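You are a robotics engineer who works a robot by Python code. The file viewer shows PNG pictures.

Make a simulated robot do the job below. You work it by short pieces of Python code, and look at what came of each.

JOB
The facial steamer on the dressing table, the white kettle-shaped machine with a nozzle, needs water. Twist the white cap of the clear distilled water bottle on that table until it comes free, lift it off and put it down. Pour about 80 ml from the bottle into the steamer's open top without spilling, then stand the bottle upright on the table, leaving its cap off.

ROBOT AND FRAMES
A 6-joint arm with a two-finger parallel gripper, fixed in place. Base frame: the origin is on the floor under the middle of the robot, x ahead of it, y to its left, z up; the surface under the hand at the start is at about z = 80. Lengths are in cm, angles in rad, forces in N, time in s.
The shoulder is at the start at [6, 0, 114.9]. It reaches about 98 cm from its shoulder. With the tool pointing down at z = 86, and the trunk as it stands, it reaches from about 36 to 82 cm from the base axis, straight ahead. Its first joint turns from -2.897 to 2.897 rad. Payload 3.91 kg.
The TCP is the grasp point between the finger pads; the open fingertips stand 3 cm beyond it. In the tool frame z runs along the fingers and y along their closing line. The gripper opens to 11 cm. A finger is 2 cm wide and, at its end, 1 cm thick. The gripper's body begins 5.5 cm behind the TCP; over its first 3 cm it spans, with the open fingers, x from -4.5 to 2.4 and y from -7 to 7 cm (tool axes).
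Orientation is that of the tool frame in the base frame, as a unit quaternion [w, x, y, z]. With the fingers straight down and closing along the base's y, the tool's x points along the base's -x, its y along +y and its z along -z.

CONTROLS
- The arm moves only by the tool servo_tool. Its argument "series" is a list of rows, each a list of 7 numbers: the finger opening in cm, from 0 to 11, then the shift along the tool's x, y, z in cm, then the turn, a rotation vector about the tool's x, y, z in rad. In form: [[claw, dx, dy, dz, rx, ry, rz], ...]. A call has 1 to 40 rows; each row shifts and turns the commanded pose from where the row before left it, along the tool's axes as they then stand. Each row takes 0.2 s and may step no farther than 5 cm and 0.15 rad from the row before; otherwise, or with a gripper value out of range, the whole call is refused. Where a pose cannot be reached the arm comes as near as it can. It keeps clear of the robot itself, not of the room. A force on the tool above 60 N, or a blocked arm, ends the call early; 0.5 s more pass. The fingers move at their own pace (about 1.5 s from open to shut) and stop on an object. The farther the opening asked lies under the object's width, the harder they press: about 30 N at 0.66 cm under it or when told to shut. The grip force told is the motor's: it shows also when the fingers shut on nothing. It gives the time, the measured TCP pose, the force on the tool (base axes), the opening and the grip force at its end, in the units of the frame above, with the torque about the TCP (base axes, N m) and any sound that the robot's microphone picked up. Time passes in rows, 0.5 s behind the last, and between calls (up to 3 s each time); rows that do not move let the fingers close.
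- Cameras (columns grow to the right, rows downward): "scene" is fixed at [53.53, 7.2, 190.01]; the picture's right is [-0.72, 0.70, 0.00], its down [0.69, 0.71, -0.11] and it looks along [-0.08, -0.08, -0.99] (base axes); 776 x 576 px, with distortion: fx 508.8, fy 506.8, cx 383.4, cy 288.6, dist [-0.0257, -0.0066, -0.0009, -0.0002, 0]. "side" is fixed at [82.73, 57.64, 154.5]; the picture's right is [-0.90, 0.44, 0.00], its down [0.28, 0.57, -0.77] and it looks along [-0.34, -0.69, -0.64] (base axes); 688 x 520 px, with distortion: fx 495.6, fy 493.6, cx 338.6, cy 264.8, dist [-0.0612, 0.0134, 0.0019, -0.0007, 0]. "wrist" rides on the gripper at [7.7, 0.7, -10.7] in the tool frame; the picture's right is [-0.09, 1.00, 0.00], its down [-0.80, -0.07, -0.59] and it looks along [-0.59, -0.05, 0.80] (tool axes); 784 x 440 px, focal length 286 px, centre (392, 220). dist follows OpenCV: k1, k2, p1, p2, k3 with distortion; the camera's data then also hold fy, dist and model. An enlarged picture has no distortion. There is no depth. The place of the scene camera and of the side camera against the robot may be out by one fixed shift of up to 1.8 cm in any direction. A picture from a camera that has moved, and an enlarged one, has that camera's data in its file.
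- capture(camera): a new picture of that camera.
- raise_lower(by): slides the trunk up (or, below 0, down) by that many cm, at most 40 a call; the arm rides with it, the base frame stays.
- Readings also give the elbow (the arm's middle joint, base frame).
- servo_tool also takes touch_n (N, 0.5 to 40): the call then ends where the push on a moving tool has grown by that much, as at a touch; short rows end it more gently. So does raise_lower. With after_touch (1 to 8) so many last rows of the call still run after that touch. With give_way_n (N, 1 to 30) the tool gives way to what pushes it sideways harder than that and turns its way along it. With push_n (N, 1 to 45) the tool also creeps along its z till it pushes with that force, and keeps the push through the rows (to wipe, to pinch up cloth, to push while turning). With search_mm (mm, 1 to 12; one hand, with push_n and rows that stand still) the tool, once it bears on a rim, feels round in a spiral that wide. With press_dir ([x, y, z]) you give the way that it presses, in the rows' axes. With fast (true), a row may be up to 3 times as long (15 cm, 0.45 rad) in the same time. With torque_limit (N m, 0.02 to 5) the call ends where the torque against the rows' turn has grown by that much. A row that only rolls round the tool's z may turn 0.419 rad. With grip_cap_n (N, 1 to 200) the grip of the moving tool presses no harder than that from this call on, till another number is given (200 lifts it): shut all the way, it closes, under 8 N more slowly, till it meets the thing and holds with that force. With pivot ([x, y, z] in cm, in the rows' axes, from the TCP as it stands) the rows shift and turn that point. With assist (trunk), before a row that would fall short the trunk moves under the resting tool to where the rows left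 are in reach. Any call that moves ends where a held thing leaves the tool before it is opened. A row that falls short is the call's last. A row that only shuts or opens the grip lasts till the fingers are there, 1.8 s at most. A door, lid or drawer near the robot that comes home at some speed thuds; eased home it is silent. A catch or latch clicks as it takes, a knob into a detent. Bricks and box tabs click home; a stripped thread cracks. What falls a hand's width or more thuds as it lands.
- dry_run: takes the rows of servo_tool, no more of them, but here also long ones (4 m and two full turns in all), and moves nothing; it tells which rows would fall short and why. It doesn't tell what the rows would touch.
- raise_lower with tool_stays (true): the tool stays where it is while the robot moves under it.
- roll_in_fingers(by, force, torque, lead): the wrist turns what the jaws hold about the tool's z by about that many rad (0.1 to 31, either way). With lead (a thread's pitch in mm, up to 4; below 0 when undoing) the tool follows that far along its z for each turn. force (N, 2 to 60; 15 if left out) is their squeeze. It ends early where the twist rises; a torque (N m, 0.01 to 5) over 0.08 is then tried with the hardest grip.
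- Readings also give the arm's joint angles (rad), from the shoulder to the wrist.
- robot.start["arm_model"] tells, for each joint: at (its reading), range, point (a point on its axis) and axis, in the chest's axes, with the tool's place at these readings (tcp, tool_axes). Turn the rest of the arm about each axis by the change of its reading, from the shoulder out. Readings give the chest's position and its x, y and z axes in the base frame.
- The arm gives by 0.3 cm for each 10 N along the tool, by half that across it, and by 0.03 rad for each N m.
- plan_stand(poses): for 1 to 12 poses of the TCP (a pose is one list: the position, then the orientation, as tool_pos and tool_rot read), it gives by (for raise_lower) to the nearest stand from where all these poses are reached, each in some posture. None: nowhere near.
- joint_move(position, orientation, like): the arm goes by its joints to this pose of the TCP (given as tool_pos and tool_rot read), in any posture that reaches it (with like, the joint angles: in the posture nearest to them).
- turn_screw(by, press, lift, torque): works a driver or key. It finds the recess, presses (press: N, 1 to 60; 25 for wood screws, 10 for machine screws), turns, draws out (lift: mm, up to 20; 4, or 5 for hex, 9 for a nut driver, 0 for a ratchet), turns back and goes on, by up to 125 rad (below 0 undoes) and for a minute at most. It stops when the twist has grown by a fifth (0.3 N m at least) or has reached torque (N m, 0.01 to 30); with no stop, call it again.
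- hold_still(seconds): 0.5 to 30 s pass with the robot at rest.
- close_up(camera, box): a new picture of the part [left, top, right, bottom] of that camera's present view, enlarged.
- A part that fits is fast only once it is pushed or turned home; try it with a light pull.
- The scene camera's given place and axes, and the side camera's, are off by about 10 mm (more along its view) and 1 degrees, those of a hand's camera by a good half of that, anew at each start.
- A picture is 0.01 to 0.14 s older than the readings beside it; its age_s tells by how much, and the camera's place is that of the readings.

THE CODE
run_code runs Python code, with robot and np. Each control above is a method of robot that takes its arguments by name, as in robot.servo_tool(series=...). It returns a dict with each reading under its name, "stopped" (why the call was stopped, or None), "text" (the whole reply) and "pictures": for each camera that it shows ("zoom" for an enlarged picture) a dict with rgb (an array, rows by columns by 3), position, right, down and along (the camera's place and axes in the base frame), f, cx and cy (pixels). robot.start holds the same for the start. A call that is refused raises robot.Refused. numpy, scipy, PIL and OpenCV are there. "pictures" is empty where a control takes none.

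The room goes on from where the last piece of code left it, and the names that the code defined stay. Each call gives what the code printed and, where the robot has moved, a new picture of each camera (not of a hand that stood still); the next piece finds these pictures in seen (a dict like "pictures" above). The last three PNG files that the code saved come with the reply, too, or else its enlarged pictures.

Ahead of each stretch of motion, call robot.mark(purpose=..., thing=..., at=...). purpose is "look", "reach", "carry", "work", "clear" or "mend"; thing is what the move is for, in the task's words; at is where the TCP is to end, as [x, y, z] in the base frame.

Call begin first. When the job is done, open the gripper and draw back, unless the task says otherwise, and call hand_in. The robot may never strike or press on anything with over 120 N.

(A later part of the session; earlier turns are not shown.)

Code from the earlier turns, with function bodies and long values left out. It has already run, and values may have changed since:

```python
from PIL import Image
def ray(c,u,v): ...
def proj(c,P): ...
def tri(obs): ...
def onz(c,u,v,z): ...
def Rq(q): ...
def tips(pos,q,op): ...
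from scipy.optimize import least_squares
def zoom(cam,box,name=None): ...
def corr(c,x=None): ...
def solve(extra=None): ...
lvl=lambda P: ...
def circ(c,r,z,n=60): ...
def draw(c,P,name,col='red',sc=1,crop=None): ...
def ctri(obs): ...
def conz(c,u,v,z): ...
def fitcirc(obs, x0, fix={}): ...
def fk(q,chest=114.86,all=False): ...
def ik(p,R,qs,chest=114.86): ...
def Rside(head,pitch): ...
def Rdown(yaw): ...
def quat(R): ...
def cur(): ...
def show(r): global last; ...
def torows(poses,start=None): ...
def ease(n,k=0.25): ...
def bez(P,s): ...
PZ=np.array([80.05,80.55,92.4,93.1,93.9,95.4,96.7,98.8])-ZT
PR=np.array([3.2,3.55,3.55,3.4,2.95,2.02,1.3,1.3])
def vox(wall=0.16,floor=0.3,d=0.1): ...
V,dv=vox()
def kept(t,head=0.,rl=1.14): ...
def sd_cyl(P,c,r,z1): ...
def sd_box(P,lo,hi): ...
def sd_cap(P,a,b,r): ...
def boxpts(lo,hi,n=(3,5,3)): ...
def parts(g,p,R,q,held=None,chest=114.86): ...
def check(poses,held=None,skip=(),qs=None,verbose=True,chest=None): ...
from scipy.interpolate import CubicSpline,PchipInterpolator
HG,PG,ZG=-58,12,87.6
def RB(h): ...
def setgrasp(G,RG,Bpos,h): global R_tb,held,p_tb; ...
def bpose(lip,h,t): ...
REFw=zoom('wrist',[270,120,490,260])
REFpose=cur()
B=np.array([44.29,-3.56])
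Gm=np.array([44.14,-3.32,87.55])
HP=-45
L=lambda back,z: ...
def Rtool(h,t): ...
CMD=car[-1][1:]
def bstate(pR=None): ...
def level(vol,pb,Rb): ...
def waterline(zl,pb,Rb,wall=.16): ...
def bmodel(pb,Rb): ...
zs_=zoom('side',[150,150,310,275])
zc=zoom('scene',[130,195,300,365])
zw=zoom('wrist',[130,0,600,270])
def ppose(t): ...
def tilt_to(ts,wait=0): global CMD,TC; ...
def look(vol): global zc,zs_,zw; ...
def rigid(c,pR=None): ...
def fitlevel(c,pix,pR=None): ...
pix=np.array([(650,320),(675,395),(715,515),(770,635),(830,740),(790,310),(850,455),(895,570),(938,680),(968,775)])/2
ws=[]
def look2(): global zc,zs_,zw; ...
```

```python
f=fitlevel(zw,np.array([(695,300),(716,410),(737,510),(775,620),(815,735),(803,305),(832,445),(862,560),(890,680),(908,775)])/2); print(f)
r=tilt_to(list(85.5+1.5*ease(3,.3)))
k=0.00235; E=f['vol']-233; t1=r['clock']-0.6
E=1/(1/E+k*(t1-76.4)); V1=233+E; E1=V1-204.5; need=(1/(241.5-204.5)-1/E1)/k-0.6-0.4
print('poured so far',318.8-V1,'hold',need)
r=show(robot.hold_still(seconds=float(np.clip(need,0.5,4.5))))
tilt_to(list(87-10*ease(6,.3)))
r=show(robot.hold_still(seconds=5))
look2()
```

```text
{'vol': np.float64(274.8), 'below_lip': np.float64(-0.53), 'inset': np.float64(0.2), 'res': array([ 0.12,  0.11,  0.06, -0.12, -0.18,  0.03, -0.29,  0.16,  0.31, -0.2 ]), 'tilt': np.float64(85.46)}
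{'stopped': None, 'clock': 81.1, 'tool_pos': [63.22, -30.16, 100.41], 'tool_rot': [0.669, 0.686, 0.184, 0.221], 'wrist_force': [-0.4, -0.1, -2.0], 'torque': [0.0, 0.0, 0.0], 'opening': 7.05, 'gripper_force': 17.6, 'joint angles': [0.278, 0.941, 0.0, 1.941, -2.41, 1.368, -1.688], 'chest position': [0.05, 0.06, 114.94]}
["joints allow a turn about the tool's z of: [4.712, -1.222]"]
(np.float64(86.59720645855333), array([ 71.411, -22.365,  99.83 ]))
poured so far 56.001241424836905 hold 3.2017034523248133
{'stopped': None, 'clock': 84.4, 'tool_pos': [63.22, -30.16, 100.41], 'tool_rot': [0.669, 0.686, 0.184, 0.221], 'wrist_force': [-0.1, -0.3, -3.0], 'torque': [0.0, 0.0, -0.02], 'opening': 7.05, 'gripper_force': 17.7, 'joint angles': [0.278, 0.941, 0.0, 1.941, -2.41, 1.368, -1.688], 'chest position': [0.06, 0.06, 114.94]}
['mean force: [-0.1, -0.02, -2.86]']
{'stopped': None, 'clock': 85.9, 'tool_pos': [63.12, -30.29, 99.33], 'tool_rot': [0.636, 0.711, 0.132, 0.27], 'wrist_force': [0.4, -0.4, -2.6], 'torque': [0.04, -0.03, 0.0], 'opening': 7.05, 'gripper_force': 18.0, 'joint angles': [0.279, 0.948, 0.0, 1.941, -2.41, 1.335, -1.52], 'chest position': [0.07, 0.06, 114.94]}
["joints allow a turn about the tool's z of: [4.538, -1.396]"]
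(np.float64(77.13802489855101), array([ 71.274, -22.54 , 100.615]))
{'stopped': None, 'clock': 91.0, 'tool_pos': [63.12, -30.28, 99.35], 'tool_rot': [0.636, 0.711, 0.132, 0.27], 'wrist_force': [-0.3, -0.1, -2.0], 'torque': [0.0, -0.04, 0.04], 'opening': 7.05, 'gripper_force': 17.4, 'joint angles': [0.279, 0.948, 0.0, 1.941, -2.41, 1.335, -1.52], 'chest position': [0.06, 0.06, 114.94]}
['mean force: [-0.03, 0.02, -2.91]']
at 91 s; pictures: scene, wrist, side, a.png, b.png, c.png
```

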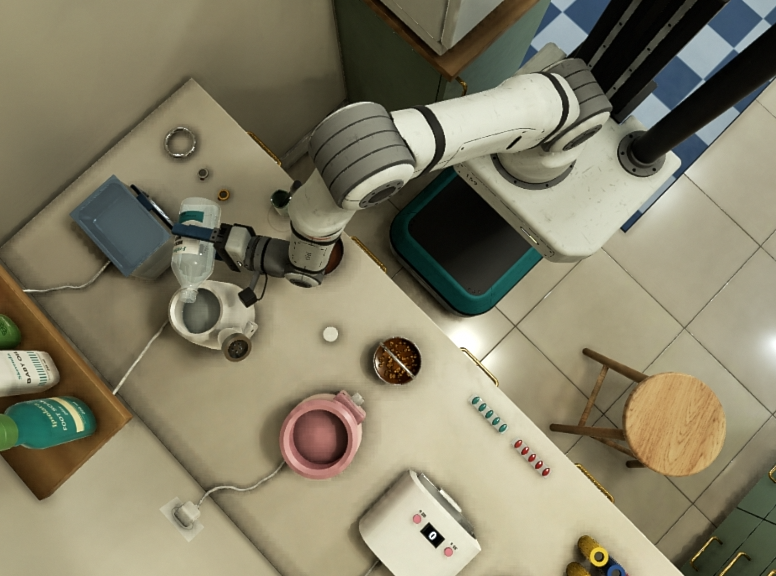

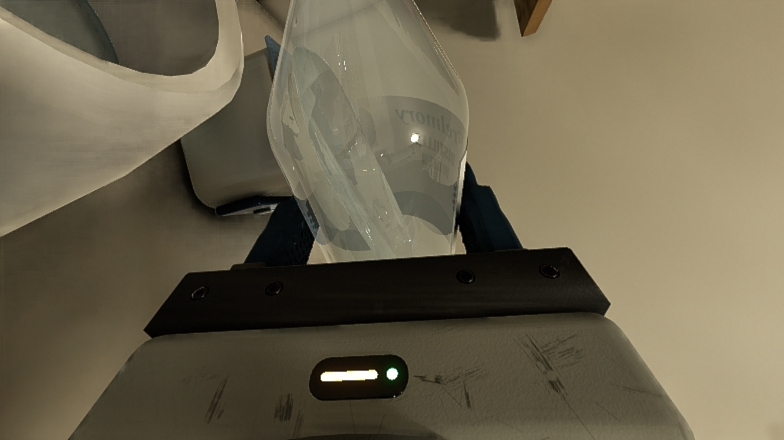

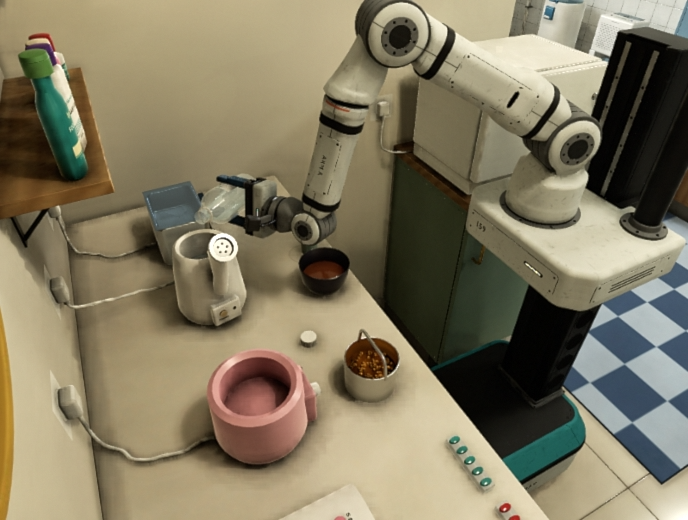

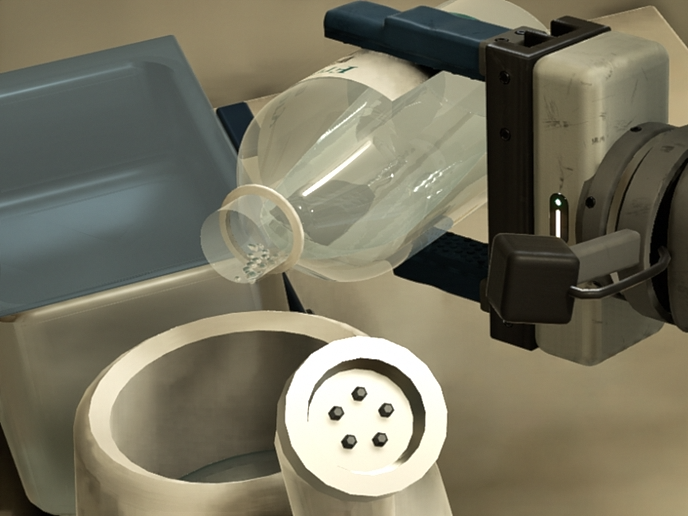

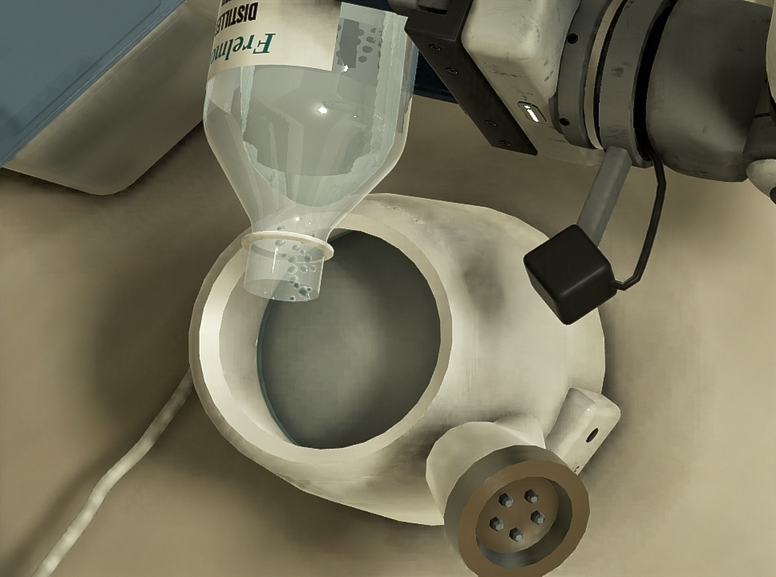

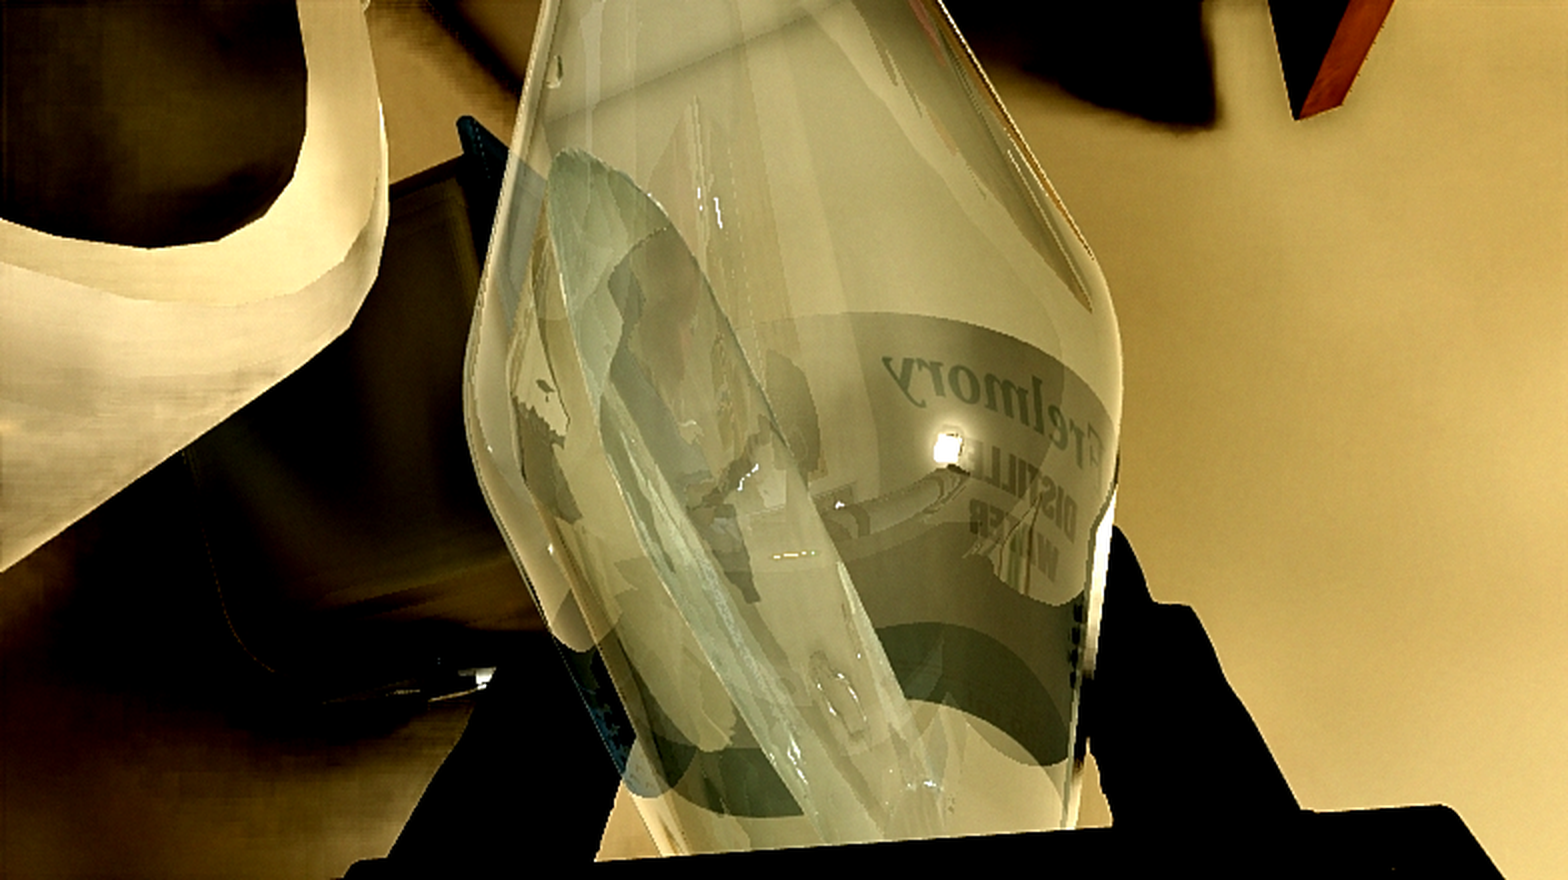

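```python
print(fitlevel(zw,np.array([(572,320),(595,405),(632,515),(703,635),(765,740),(722,310),(793,455),(845,570),(897,680),(935,775)])/2))
B2=np.array([46.0,-3.6]); Gd=Gm+np.r_[B2-B,0]
K=[[0,*CMD[0],HP,77],[3,*ppose(66)[1],HP,66],[7,62.0,-30.4,100.0,-46,43],[11,59.0,-27.0,99.8,-49,22],[17,52,-15,98.8,-55,2],[23,46.6,-4.4,94.0,HG,0],[28,*(Gd+[0,0,0.9]),HG,0]]
K=np.array(K); sp=PchipInterpolator(K[:,0],K[:,1:])
back=[(0,k[:3],Rtool(k[3],k[4])) for k in sp(np.r_[0.6,1.5,2.7,np.arange(4,27),26.9,27.6,28])]
qe=check(back,held,('bottle',))
rowsb=torows(back,CMD); print(np.linalg.norm(np.array(rowsb)[:,1:4],axis=1),np.linalg.norm(np.array(rowsb)[:,4:],axis=1).max())
```

```text
{'vol': np.float64(241.9), 'below_lip': np.float64(1.41), 'inset': np.float64(0.47), 'res': array([ 0.04,  0.03,  0.06, -0.06, -0.07, -0.16, -0.05, -0.07,  0.2 ,  0.1 ]), 'tilt': np.float64(77.14)}
0 [ 62.9 -30.3  99.5] [ 0.28  0.94  1.95 -2.42  1.33 -1.49] dq0.03 mg0.45 [(1.9, 'held', 'steamer'), (3.1, 'body', 'steamer')]
1 [ 62.9 -30.3  99.5] [ 0.28  0.94  1.95 -2.42  1.32 -1.43] dq0.05 mg0.44 [(2.1, 'held', 'steamer'), (2.8, 'body', 'steamer')]
2 [ 62.9 -30.3  99.5] [ 0.29  0.93  1.95 -2.42  1.3  -1.35] dq0.08 mg0.44 [(2.4, 'body', 'steamer'), (2.5, 'held', 'steamer')]
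3 [ 62.8 -30.3  99.5] [ 0.29  0.92  1.96 -2.43  1.27 -1.24] dq0.11 mg0.43 [(2.1, 'body', 'steamer'), (3.1, 'held', 'steamer')]
4 [ 62.6 -30.4  99.7] [ 0.3   0.9   1.98 -2.44  1.25 -1.14] dq0.10 mg0.42 [(2.3, 'body', 'steamer'), (3.9, 'held', 'steamer')]
5 [ 62.3 -30.4  99.9] [ 0.3   0.89  1.99 -2.45  1.23 -1.03] dq0.11 mg0.41 [(2.8, 'body', 'steamer'), (4.2, 'held', 'cleaner')]
6 [ 62.  -30.4 100. ] [ 0.31  0.87  2.01 -2.46  1.22 -0.93] dq0.11 mg0.40 [(3.3, 'body', 'steamer'), (4.2, 'held', 'cleaner')]
7 [ 61.5 -30.1 100. ] [ 0.31  0.86  2.03 -2.47  1.21 -0.82] dq0.10 mg0.40 [(3.9, 'body', 'steamer'), (4.5, 'held', 'cleaner')]
8 [ 60.8 -29.3  99.9] [ 0.3   0.85  2.06 -2.46  1.21 -0.72] dq0.11 mg0.40 [(4.8, 'body', 'steamer'), (5.3, 'held', 'cleaner')]
9 [ 59.9 -28.2  99.9] [ 0.28  0.84  2.1  -2.45  1.22 -0.61] dq0.11 mg0.41 [(5.6, 'body', 'steamer'), (5.6, 'held', 'steamer')]
10 [ 59.  -27.   99.8] [ 0.26  0.83  2.13 -2.43  1.24 -0.52] dq0.09 mg0.43 [(5.8, 'held', 'steamer'), (6.6, 'body', 'steamer')]
11 [ 58.  -25.6  99.7] [ 0.23  0.82  2.17 -2.41  1.26 -0.42] dq0.09 mg0.39 [(6.0, 'held', 'steamer'), (7.2, 'body', 'brush')]
12 [ 56.8 -23.7  99.6] [ 0.19  0.81  2.21 -2.37  1.28 -0.33] dq0.10 mg0.35 [(6.1, 'held', 'bowl'), (6.3, 'held', 'steamer')]
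13 [ 55.6 -21.5  99.5] [ 0.14  0.8   2.26 -2.32  1.31 -0.23] dq0.10 mg0.31 [(5.3, 'held', 'bowl'), (6.8, 'body', 'brush')]
14 [ 54.3 -19.3  99.3] [ 0.08  0.8   2.3  -2.26  1.34 -0.14] dq0.09 mg0.27 [(5.0, 'held', 'bowl'), (7.6, 'held', 'brush')]
15 [ 53.1 -17.   99.1] [ 0.02  0.8   2.33 -2.19  1.36 -0.07] dq0.07 mg0.24 [(4.8, 'held', 'bowl'), (8.5, 'held', 'brush')]
16 [ 52.  -15.   98.8] [-0.04  0.8   2.35 -2.13  1.37 -0.03] dq0.07 mg0.21 [(4.7, 'held', 'bowl'), (9.0, 'body', 'bowl')]
17 [ 50.9 -13.   98.4] [-0.11  0.81  2.37 -2.06  1.39  0.01] dq0.07 mg0.20 [(4.3, 'held', 'bowl'), (8.9, 'body', 'bowl')]
18 [ 49.8 -10.7  97.7] [-0.18  0.83  2.38 -1.98  1.39  0.05] dq0.08 mg0.19 [(3.6, 'held', 'bowl'), (8.6, 'body', 'pot')]
19 [48.7 -8.6 96.9] [-0.26  0.86  2.38 -1.9   1.4   0.08] dq0.08 mg0.19 [(2.8, 'held', 'bowl'), (6.9, 'body', 'pot')]
20 [47.8 -6.6 96. ] [-0.32  0.89  2.37 -1.84  1.4   0.11] dq0.07 mg0.19 [(2.2, 'held', 'bowl'), (5.5, 'body', 'pot')]
21 [47.  -5.2 95. ] [-0.37  0.92  2.36 -1.78  1.39  0.14] dq0.05 mg0.20 [(2.7, 'held', 'bowl'), (4.4, 'body', 'pot')]
22 [46.6 -4.4 94. ] [-0.4   0.95  2.35 -1.76  1.39  0.16] dq0.03 mg0.21 [(3.1, 'held', 'bowl'), (3.4, 'body', 'pot')]
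23 [46.4 -4.1 93. ] [-0.41  0.97  2.34 -1.75  1.39  0.17] dq0.03 mg0.22 [(2.7, 'body', 'pot'), (3.5, 'held', 'bowl')]
24 [46.2 -3.8 92. ] [-0.42  1.01  2.33 -1.74  1.4   0.19] dq0.03 mg0.24 [(2.0, 'body', 'pot'), (3.8, 'held', 'bowl')]
25 [46.  -3.6 90.9] [-0.43  1.04  2.31 -1.74  1.4   0.21] dq0.03 mg0.25 [(1.4, 'body', 'pot'), (3.3, 'held', 'table')]
26 [45.9 -3.4 89.8] [-0.44  1.07  2.3  -1.73  1.4   0.22] dq0.03 mg0.27 [(0.9, 'body', 'pot'), (2.2, 'held', 'table')]
27 [45.9 -3.4 88.9] [-0.44  1.09  2.28 -1.73  1.4   0.24] dq0.02 mg0.28 [(0.7, 'body', 'pot'), (1.4, 'held', 'table')]
28 [45.9 -3.4 88.4] [-0.44  1.11  2.28 -1.73  1.4   0.24] dq0.01 mg0.29 [(0.6, 'body', 'pot'), (0.9, 'held', 'table')]
[0.025 0.022 0.009 0.116 0.28  0.35  0.353 0.589 1.087 1.398 1.495 1.753 2.208 2.495 2.61  2.552 2.323 2.339 2.569 2.572 2.348 1.911 1.314 1.06  1.109 1.151
 1.07  0.854 0.497] 0.1111363332721783
at 91 s; pictures: none, as the robot has not moved
```

```python
B2=np.array([45.3,-5.0]); Gd=Gm+np.r_[B2-B,0]
K=[[0,*CMD[0],HP,77],[3,*ppose(66)[1]+[-.2,-.2,.3],HP,66],[7,61.8,-30.4,100.1,-46,43],[11,59.0,-27.0,100,-49,22],[17,51.8,-15.2,99.2,-55,2],[23,45.9,-5.7,94.4,HG,0],[28,*(Gd+[0,0,1.0]),HG,0]]
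K=np.array(K); sp=PchipInterpolator(K[:,0],K[:,1:])
back=[(0,k[:3],Rtool(k[3],k[4])) for k in sp(np.r_[0.6,1.5,2.7,np.arange(4,27),26.9,27.6,28])]
qe=check(back[-11:],held,('bottle',),qs=qe)
rowsb=torows(back,CMD); d=robot.dry_run(series=rowsb)['text']; print(d)
robot.mark(purpose='carry',thing='distilled water bottle',at=[float(a) for a in Gd])
if 'every row' in d:
    r=show(robot.servo_tool(series=rowsb))
    if r['stopped'] is None:
        dn=back[-1][2].T@np.array([0,0,-.15])
        r=show(robot.servo_tool(series=[[0,*map(float,dn),0,0,0]]*11,touch_n=2.8))
print(bstate())
zz=zoom('side',[310,225,420,340],'a.png'); zw=zoom('wrist',[270,140,490,280],'b.png')
```

```text
0 [ 49.4 -11.3  98.2] [-0.17  0.82  2.4  -2.    1.4   0.05] dq0.29 mg0.17 [(4.1, 'held', 'bowl'), (9.4, 'body', 'pot')]
1 [48.2 -9.4 97.3] [-0.23  0.84  2.4  -1.93  1.4   0.09] dq0.07 mg0.16 [(3.2, 'held', 'bowl'), (7.9, 'body', 'pot')]
2 [47.2 -7.7 96.4] [-0.3   0.87  2.4  -1.86  1.4   0.13] dq0.06 mg0.16 [(2.3, 'held', 'bowl'), (6.6, 'body', 'pot')]
3 [46.4 -6.4 95.4] [-0.34  0.91  2.4  -1.82  1.4   0.16] dq0.05 mg0.17 [(2.0, 'held', 'bowl'), (5.6, 'body', 'pot')]
4 [45.9 -5.7 94.4] [-0.37  0.94  2.39 -1.79  1.4   0.18] dq0.03 mg0.18 [(2.1, 'held', 'bowl'), (4.7, 'body', 'pot')]
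5 [45.7 -5.4 93.4] [-0.38  0.97  2.38 -1.78  1.41  0.2 ] dq0.03 mg0.19 [(2.3, 'held', 'bowl'), (4.0, 'body', 'pot')]
6 [45.5 -5.1 92.3] [-0.39  1.    2.36 -1.78  1.41  0.22] dq0.03 mg0.20 [(2.6, 'held', 'bowl'), (3.3, 'body', 'pot')]
7 [45.3 -4.9 91.1] [-0.4   1.04  2.35 -1.77  1.41  0.24] dq0.04 mg0.22 [(2.7, 'body', 'pot'), (2.8, 'held', 'bowl')]
8 [45.2 -4.8 90. ] [-0.4   1.07  2.33 -1.77  1.41  0.26] dq0.03 mg0.24 [(2.3, 'body', 'pot'), (2.4, 'held', 'table')]
9 [45.2 -4.8 89.1] [-0.41  1.1   2.32 -1.77  1.41  0.27] dq0.03 mg0.25 [(1.5, 'held', 'table'), (2.0, 'body', 'pot')]
10 [45.1 -4.8 88.6] [-0.41  1.11  2.31 -1.77  1.41  0.27] dq0.02 mg0.26 [(1.0, 'held', 'table'), (1.9, 'body', 'pot')]
every row is in reach
{'stopped': None, 'clock': 97.1, 'tool_pos': [45.17, -4.68, 88.52], 'tool_rot': [0.306, 0.68, -0.375, 0.551], 'wrist_force': [-1.3, 0.1, -2.6], 'torque': [0.02, 0.01, -0.04], 'opening': 7.05, 'gripper_force': 18.4, 'joint angles': [-0.407, 1.11, 0.0, 2.307, -1.773, 1.414, 0.272], 'chest position': [0.04, 0.07, 114.94]}
["joints allow a turn about the tool's z of: [2.618, -3.142]"]
{'stopped': "stopped in row 8: the force on the tool changed by as much as was asked; the commanded pose now lies on the row's line, as far along as the tool got", 'clock': 99.2, 'tool_pos': [45.21, -4.74, 87.68], 'tool_rot': [0.306, 0.68, -0.374, 0.551], 'wrist_force': [0.1, 0.2, -3.9], 'torque': [0.0, 0.0, 0.0], 'opening': 7.05, 'gripper_force': 17.7, 'joint angles': [-0.407, 1.136, 0.0, 2.292, -1.775, 1.415, 0.284], 'chest position': [0.04, 0.07, 114.94]}
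["joints allow a turn about the tool's z of: [2.618, -3.142]", "stopped in row 8: the force on the tool changed by as much as was asked; the commanded pose now lies on the row's line, as far along as the tool got"]
(array([45.341, -4.976, 80.18 ]), array([[ 0.534,  0.845,  0.003],
       [-0.845,  0.534, -0.   ],
       [-0.002, -0.002,  1.   ]]), np.float64(0.15521101166097412), array([46.448, -4.315, 98.927]))
at 99 s; pictures: scene, wrist, side, a.png, b.png
```

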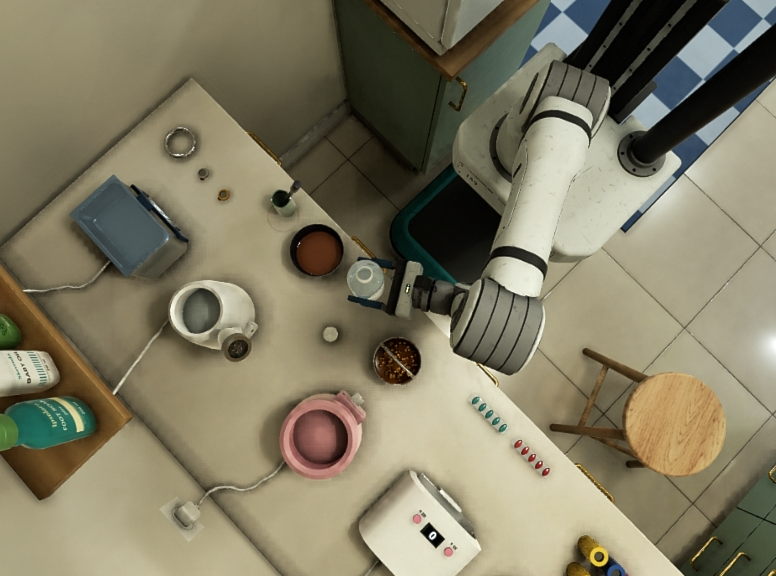

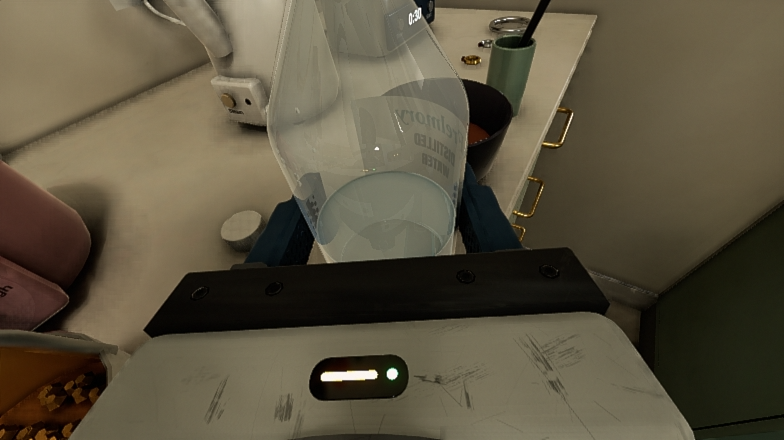

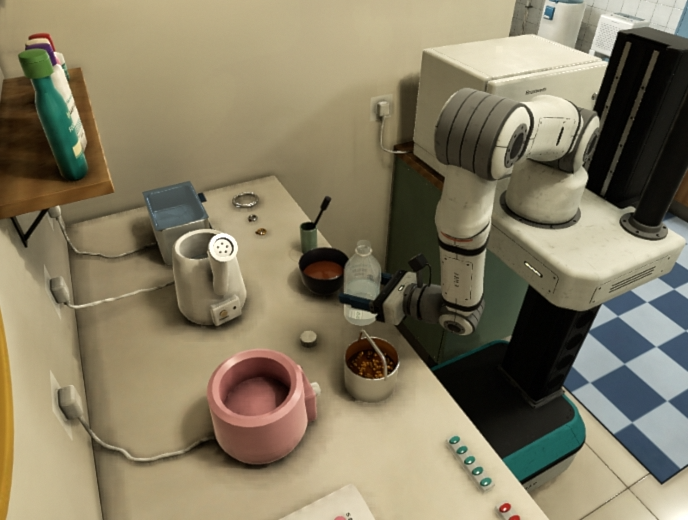

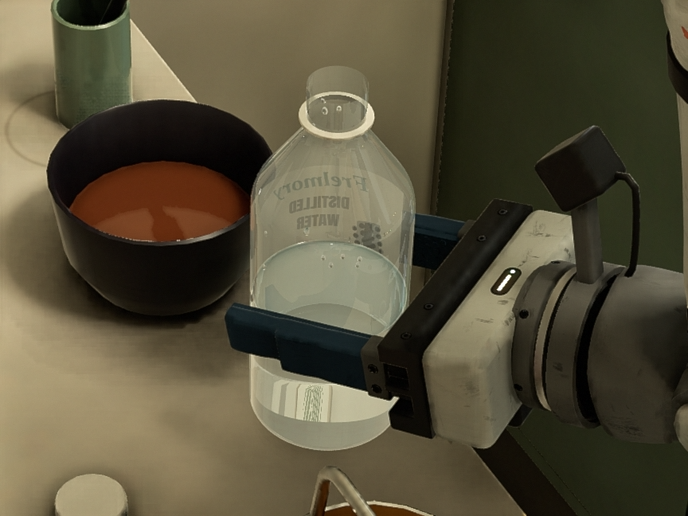

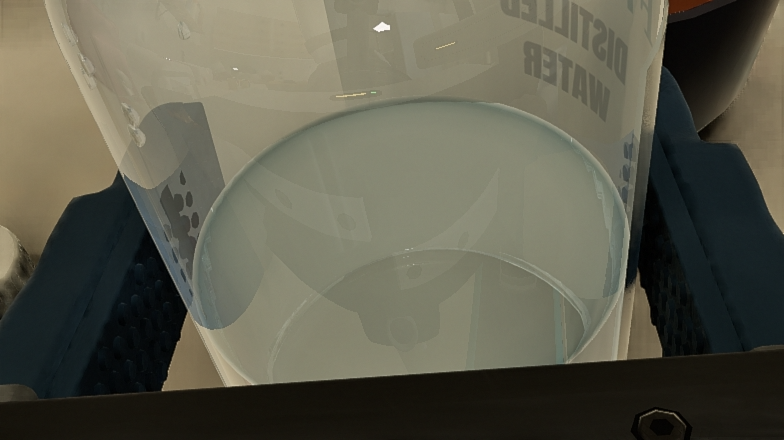

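```python
print(fitlevel(zw,[(194,280),(225,187),(320,119),(440,98),(560,132),(629,235),(598,332),(215,345)]))
dn=back[-1][2].T@np.array([0,0,-.18])
r=show(robot.servo_tool(series=[[0,*map(float,dn),0,0,0]]+[[0]*7]*3))
B=np.array([45.34,-4.98]); p,R=cur()
ret=[(10.2,bez([p,p-6.5*R[:,2]+[-.2,0,.8],p-10*R[:,2]+[-.2,0,7]],s),R) for s in ease(9,.3)]
check(ret); rowsr=torows(ret); print(robot.dry_run(series=rowsr)['text'])
```

```text
{'vol': np.float64(245.6), 'below_lip': np.float64(11.64), 'inset': np.float64(0.13), 'res': array([-0.03,  0.02, -0.  , -0.01,  0.01,  0.03,  0.01, -0.02]), 'tilt': np.float64(0.16)}
{'stopped': None, 'clock': 100.0, 'tool_pos': [45.19, -4.74, 87.65], 'tool_rot': [0.305, 0.679, -0.376, 0.552], 'wrist_force': [-0.3, 0.6, 2.8], 'torque': [0.09, -0.04, -0.01], 'opening': 7.05, 'gripper_force': 17.9, 'joint angles': [-0.407, 1.138, 0.0, 2.29, -1.777, 1.417, 0.288], 'chest position': [-0.11, 0.02, 114.93]}
['mean force: [-0.87, -0.73, 3.04]', "joints allow a turn about the tool's z of: [2.618, -3.142]"]
0 [44.9 -4.2 87.9] [-0.43  1.13  2.3  -1.76  1.41  0.29] dq0.02 mg0.27 [(1.5, 'fing', 'bottle'), (1.9, 'body', 'pot')]
1 [44.2 -3.2 88.4] [-0.46  1.12  2.31 -1.72  1.4   0.29] dq0.04 mg0.25 [(1.5, 'fing', 'bottle'), (1.9, 'body', 'pot')]
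2 [43.3 -1.8 89.3] [-0.52  1.09  2.33 -1.67  1.38  0.29] dq0.05 mg0.23 [(1.5, 'fing', 'bottle'), (2.0, 'body', 'pot')]
3 [42.4 -0.6 90.4] [-0.57  1.06  2.35 -1.62  1.37  0.27] dq0.05 mg0.22 [(1.9, 'fing', 'bottle'), (2.4, 'body', 'pot')]
4 [41.7  0.6 91.6] [-0.61  1.02  2.37 -1.57  1.36  0.26] dq0.05 mg0.20 [(2.5, 'fing', 'bottle'), (3.2, 'body', 'pot')]
5 [41.   1.7 93.1] [-0.65  0.98  2.39 -1.53  1.35  0.23] dq0.05 mg0.18 [(3.3, 'fing', 'bottle'), (4.0, 'fing', 'pot')]
6 [40.4  2.6 94.8] [-0.69  0.93  2.41 -1.48  1.34  0.2 ] dq0.05 mg0.15 [(4.5, 'fing', 'bottle'), (4.7, 'fore', 'chest')]
7 [40.   3.3 96.1] [-0.72  0.89  2.42 -1.45  1.34  0.17] dq0.04 mg0.14 [(4.3, 'fore', 'chest'), (4.3, 'wrist', 'chest')]
8 [39.8  3.6 96.7] [-0.73  0.86  2.43 -1.44  1.34  0.16] dq0.02 mg0.13 [(4.2, 'fore', 'chest'), (4.2, 'wrist', 'chest')]
every row is in reach
at 100 s; pictures: scene, wrist, side
```

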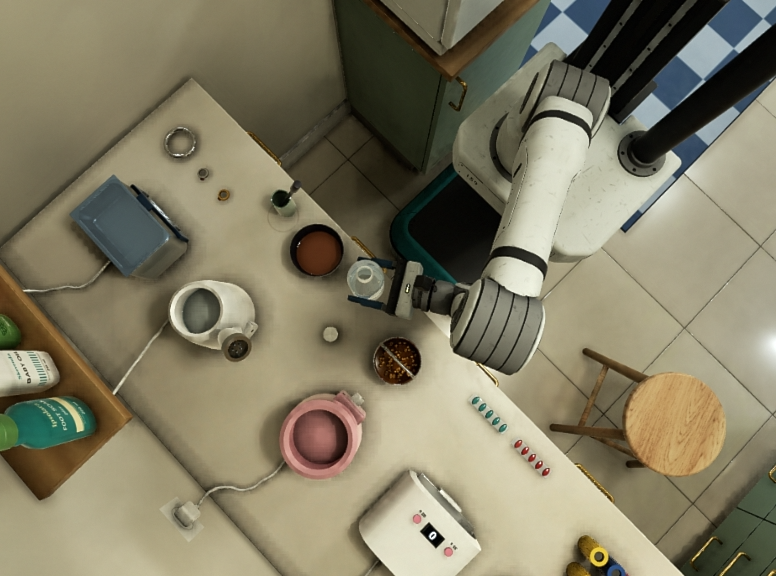

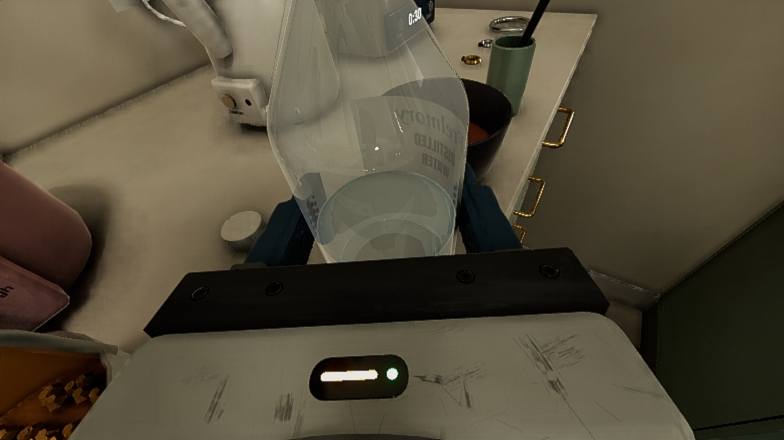

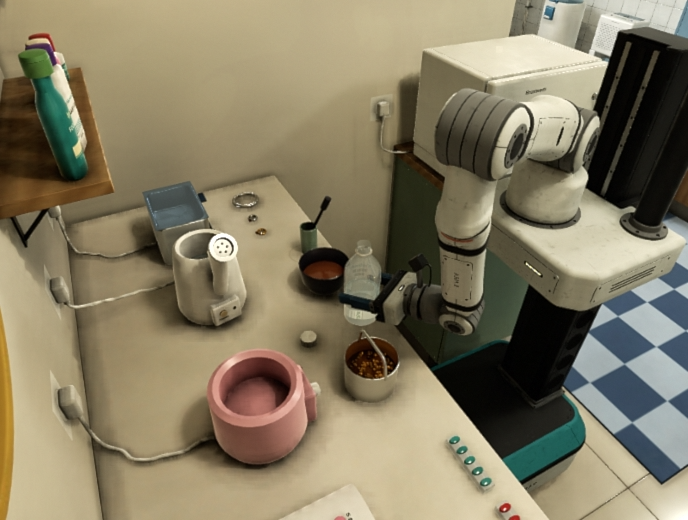

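```python
ret=[(10.4,bez([p,p-8*R[:,2]+[-.2,0,.6],p-12*R[:,2]+[0.5,0.3,13]],s),R) for s in ease(11,.3)]
check(ret); rowsr=torows(ret); d=robot.dry_run(series=rowsr)['text']; print(d)
robot.mark(purpose='clear',thing='distilled water bottle',at=[float(a) for a in ret[-1][1]])
if 'every row' in d:
    r=show(robot.servo_tool(series=[[10.4,0,0,0,0,0,0]]+rowsr))
zoom('side',[150,200,420,400],'a.png'); zoom('scene',[120,190,420,400],'b.png')
```

```text
0 [44.9 -4.3 87.8] [-0.42  1.13  2.3  -1.76  1.41  0.29] dq0.02 mg0.27 [(1.6, 'fing', 'bottle'), (1.9, 'body', 'pot')]
1 [44.3 -3.4 88.2] [-0.46  1.12  2.31 -1.73  1.4   0.29] dq0.03 mg0.26 [(1.6, 'fing', 'bottle'), (1.9, 'body', 'pot')]
2 [43.5 -2.1 89.1] [-0.51  1.1   2.33 -1.68  1.39  0.29] dq0.05 mg0.24 [(1.6, 'fing', 'bottle'), (1.9, 'body', 'pot')]
3 [42.7 -0.7 90.3] [-0.56  1.06  2.35 -1.63  1.37  0.27] dq0.05 mg0.22 [(2.0, 'fing', 'bottle'), (2.2, 'body', 'pot')]
4 [41.9  0.5 91.8] [-0.61  1.02  2.37 -1.58  1.36  0.25] dq0.05 mg0.20 [(2.6, 'fing', 'bottle'), (3.1, 'body', 'pot')]
5 [41.3  1.7 93.6] [-0.65  0.96  2.39 -1.53  1.35  0.22] dq0.05 mg0.17 [(3.4, 'fing', 'bottle'), (4.1, 'fing', 'pot')]
6 [40.7  2.8 95.7] [-0.69  0.9   2.41 -1.48  1.35  0.17] dq0.06 mg0.15 [(4.6, 'fing', 'bottle'), (5.0, 'fore', 'chest')]
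7 [40.2  3.9 98. ] [-0.73  0.82  2.43 -1.43  1.35  0.12] dq0.08 mg0.13 [(4.9, 'fore', 'chest'), (4.9, 'wrist', 'chest')]
8 [ 39.8   4.7 100.5] [-0.75  0.75  2.45 -1.39  1.35  0.05] dq0.08 mg0.12 [(5.4, 'fore', 'chest'), (5.4, 'wrist', 'chest')]
9 [ 39.5   5.3 102.2] [-0.77  0.69  2.46 -1.36  1.36  0.01] dq0.06 mg0.11 [(6.1, 'fore', 'chest'), (6.1, 'wrist', 'chest')]
10 [ 39.4   5.5 103.1] [-0.78  0.66  2.46 -1.35  1.37 -0.02] dq0.03 mg0.10 [(6.6, 'fore', 'chest'), (6.6, 'wrist', 'chest')]
every row is in reach
{'stopped': None, 'clock': 103.8, 'tool_pos': [39.34, 5.35, 102.94], 'tool_rot': [0.307, 0.68, -0.375, 0.551], 'wrist_force': [0.1, 0.3, 0.2], 'torque': [0.0, -0.02, 0.0], 'opening': 10.46, 'gripper_force': 0.1, 'joint angles': [-0.778, 0.665, 0.0, 2.463, -1.349, 1.367, -0.017], 'chest position': [-0.11, 0.02, 114.93]}
["joints allow a turn about the tool's z of: [2.967, -2.967]"]
at 104 s; pictures: scene, wrist, side, a.png, b.png
```

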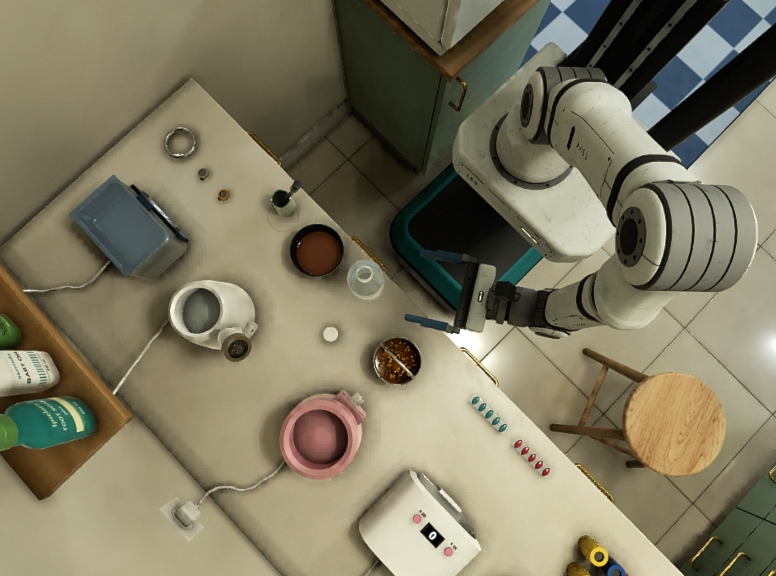

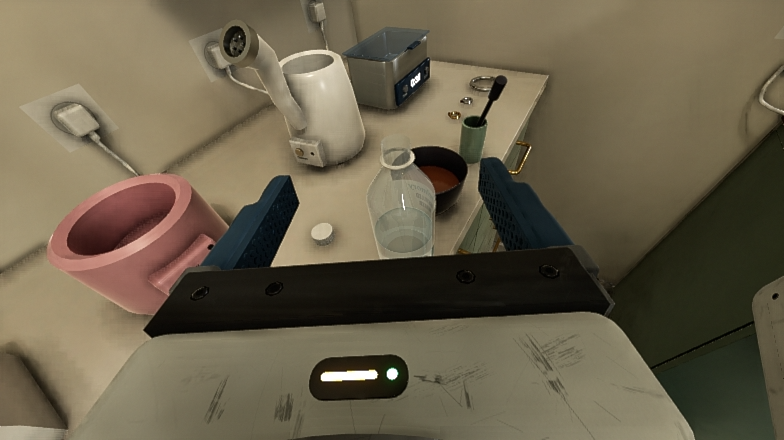

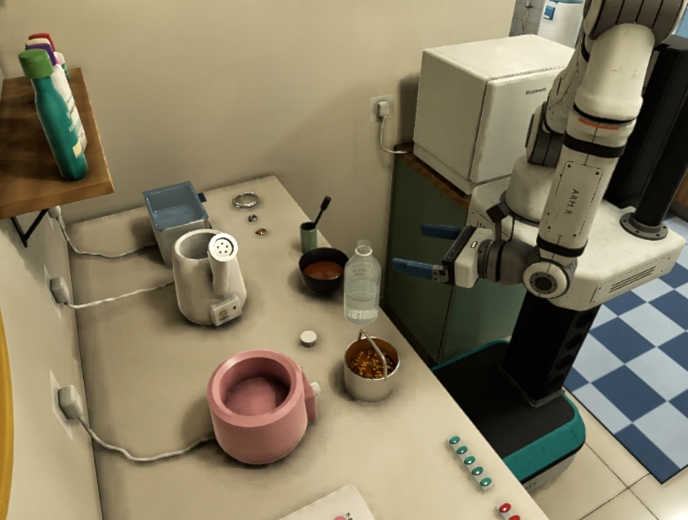

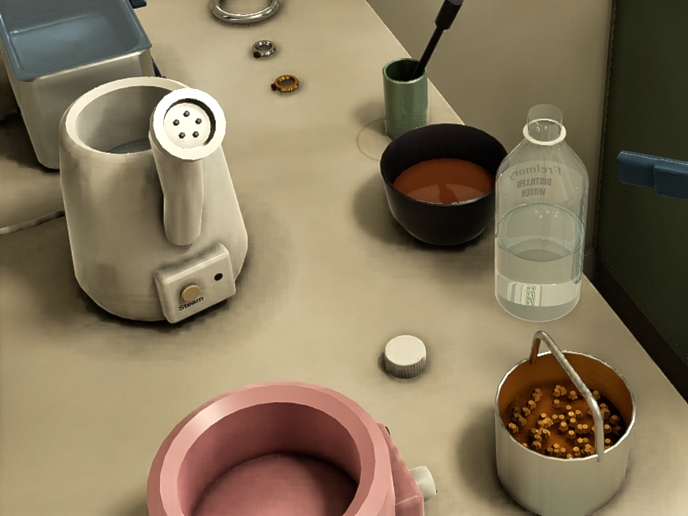

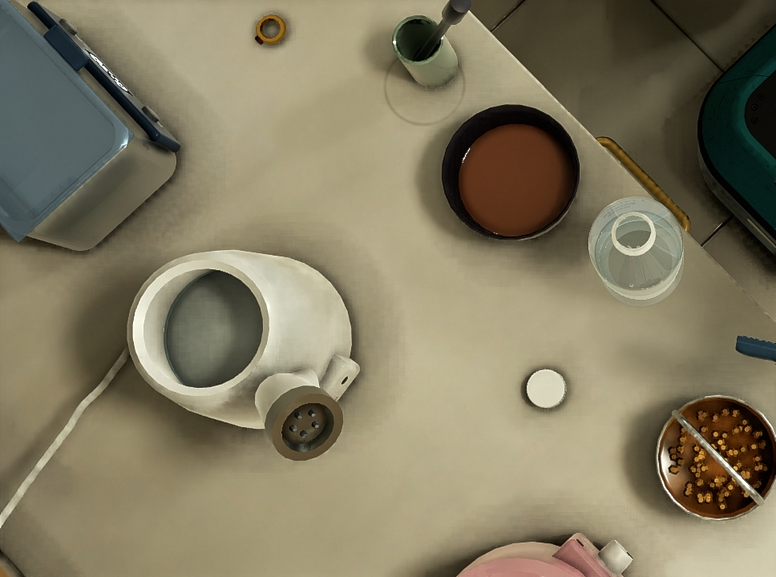

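Request:
hand_in()

```text
Handed in.
```

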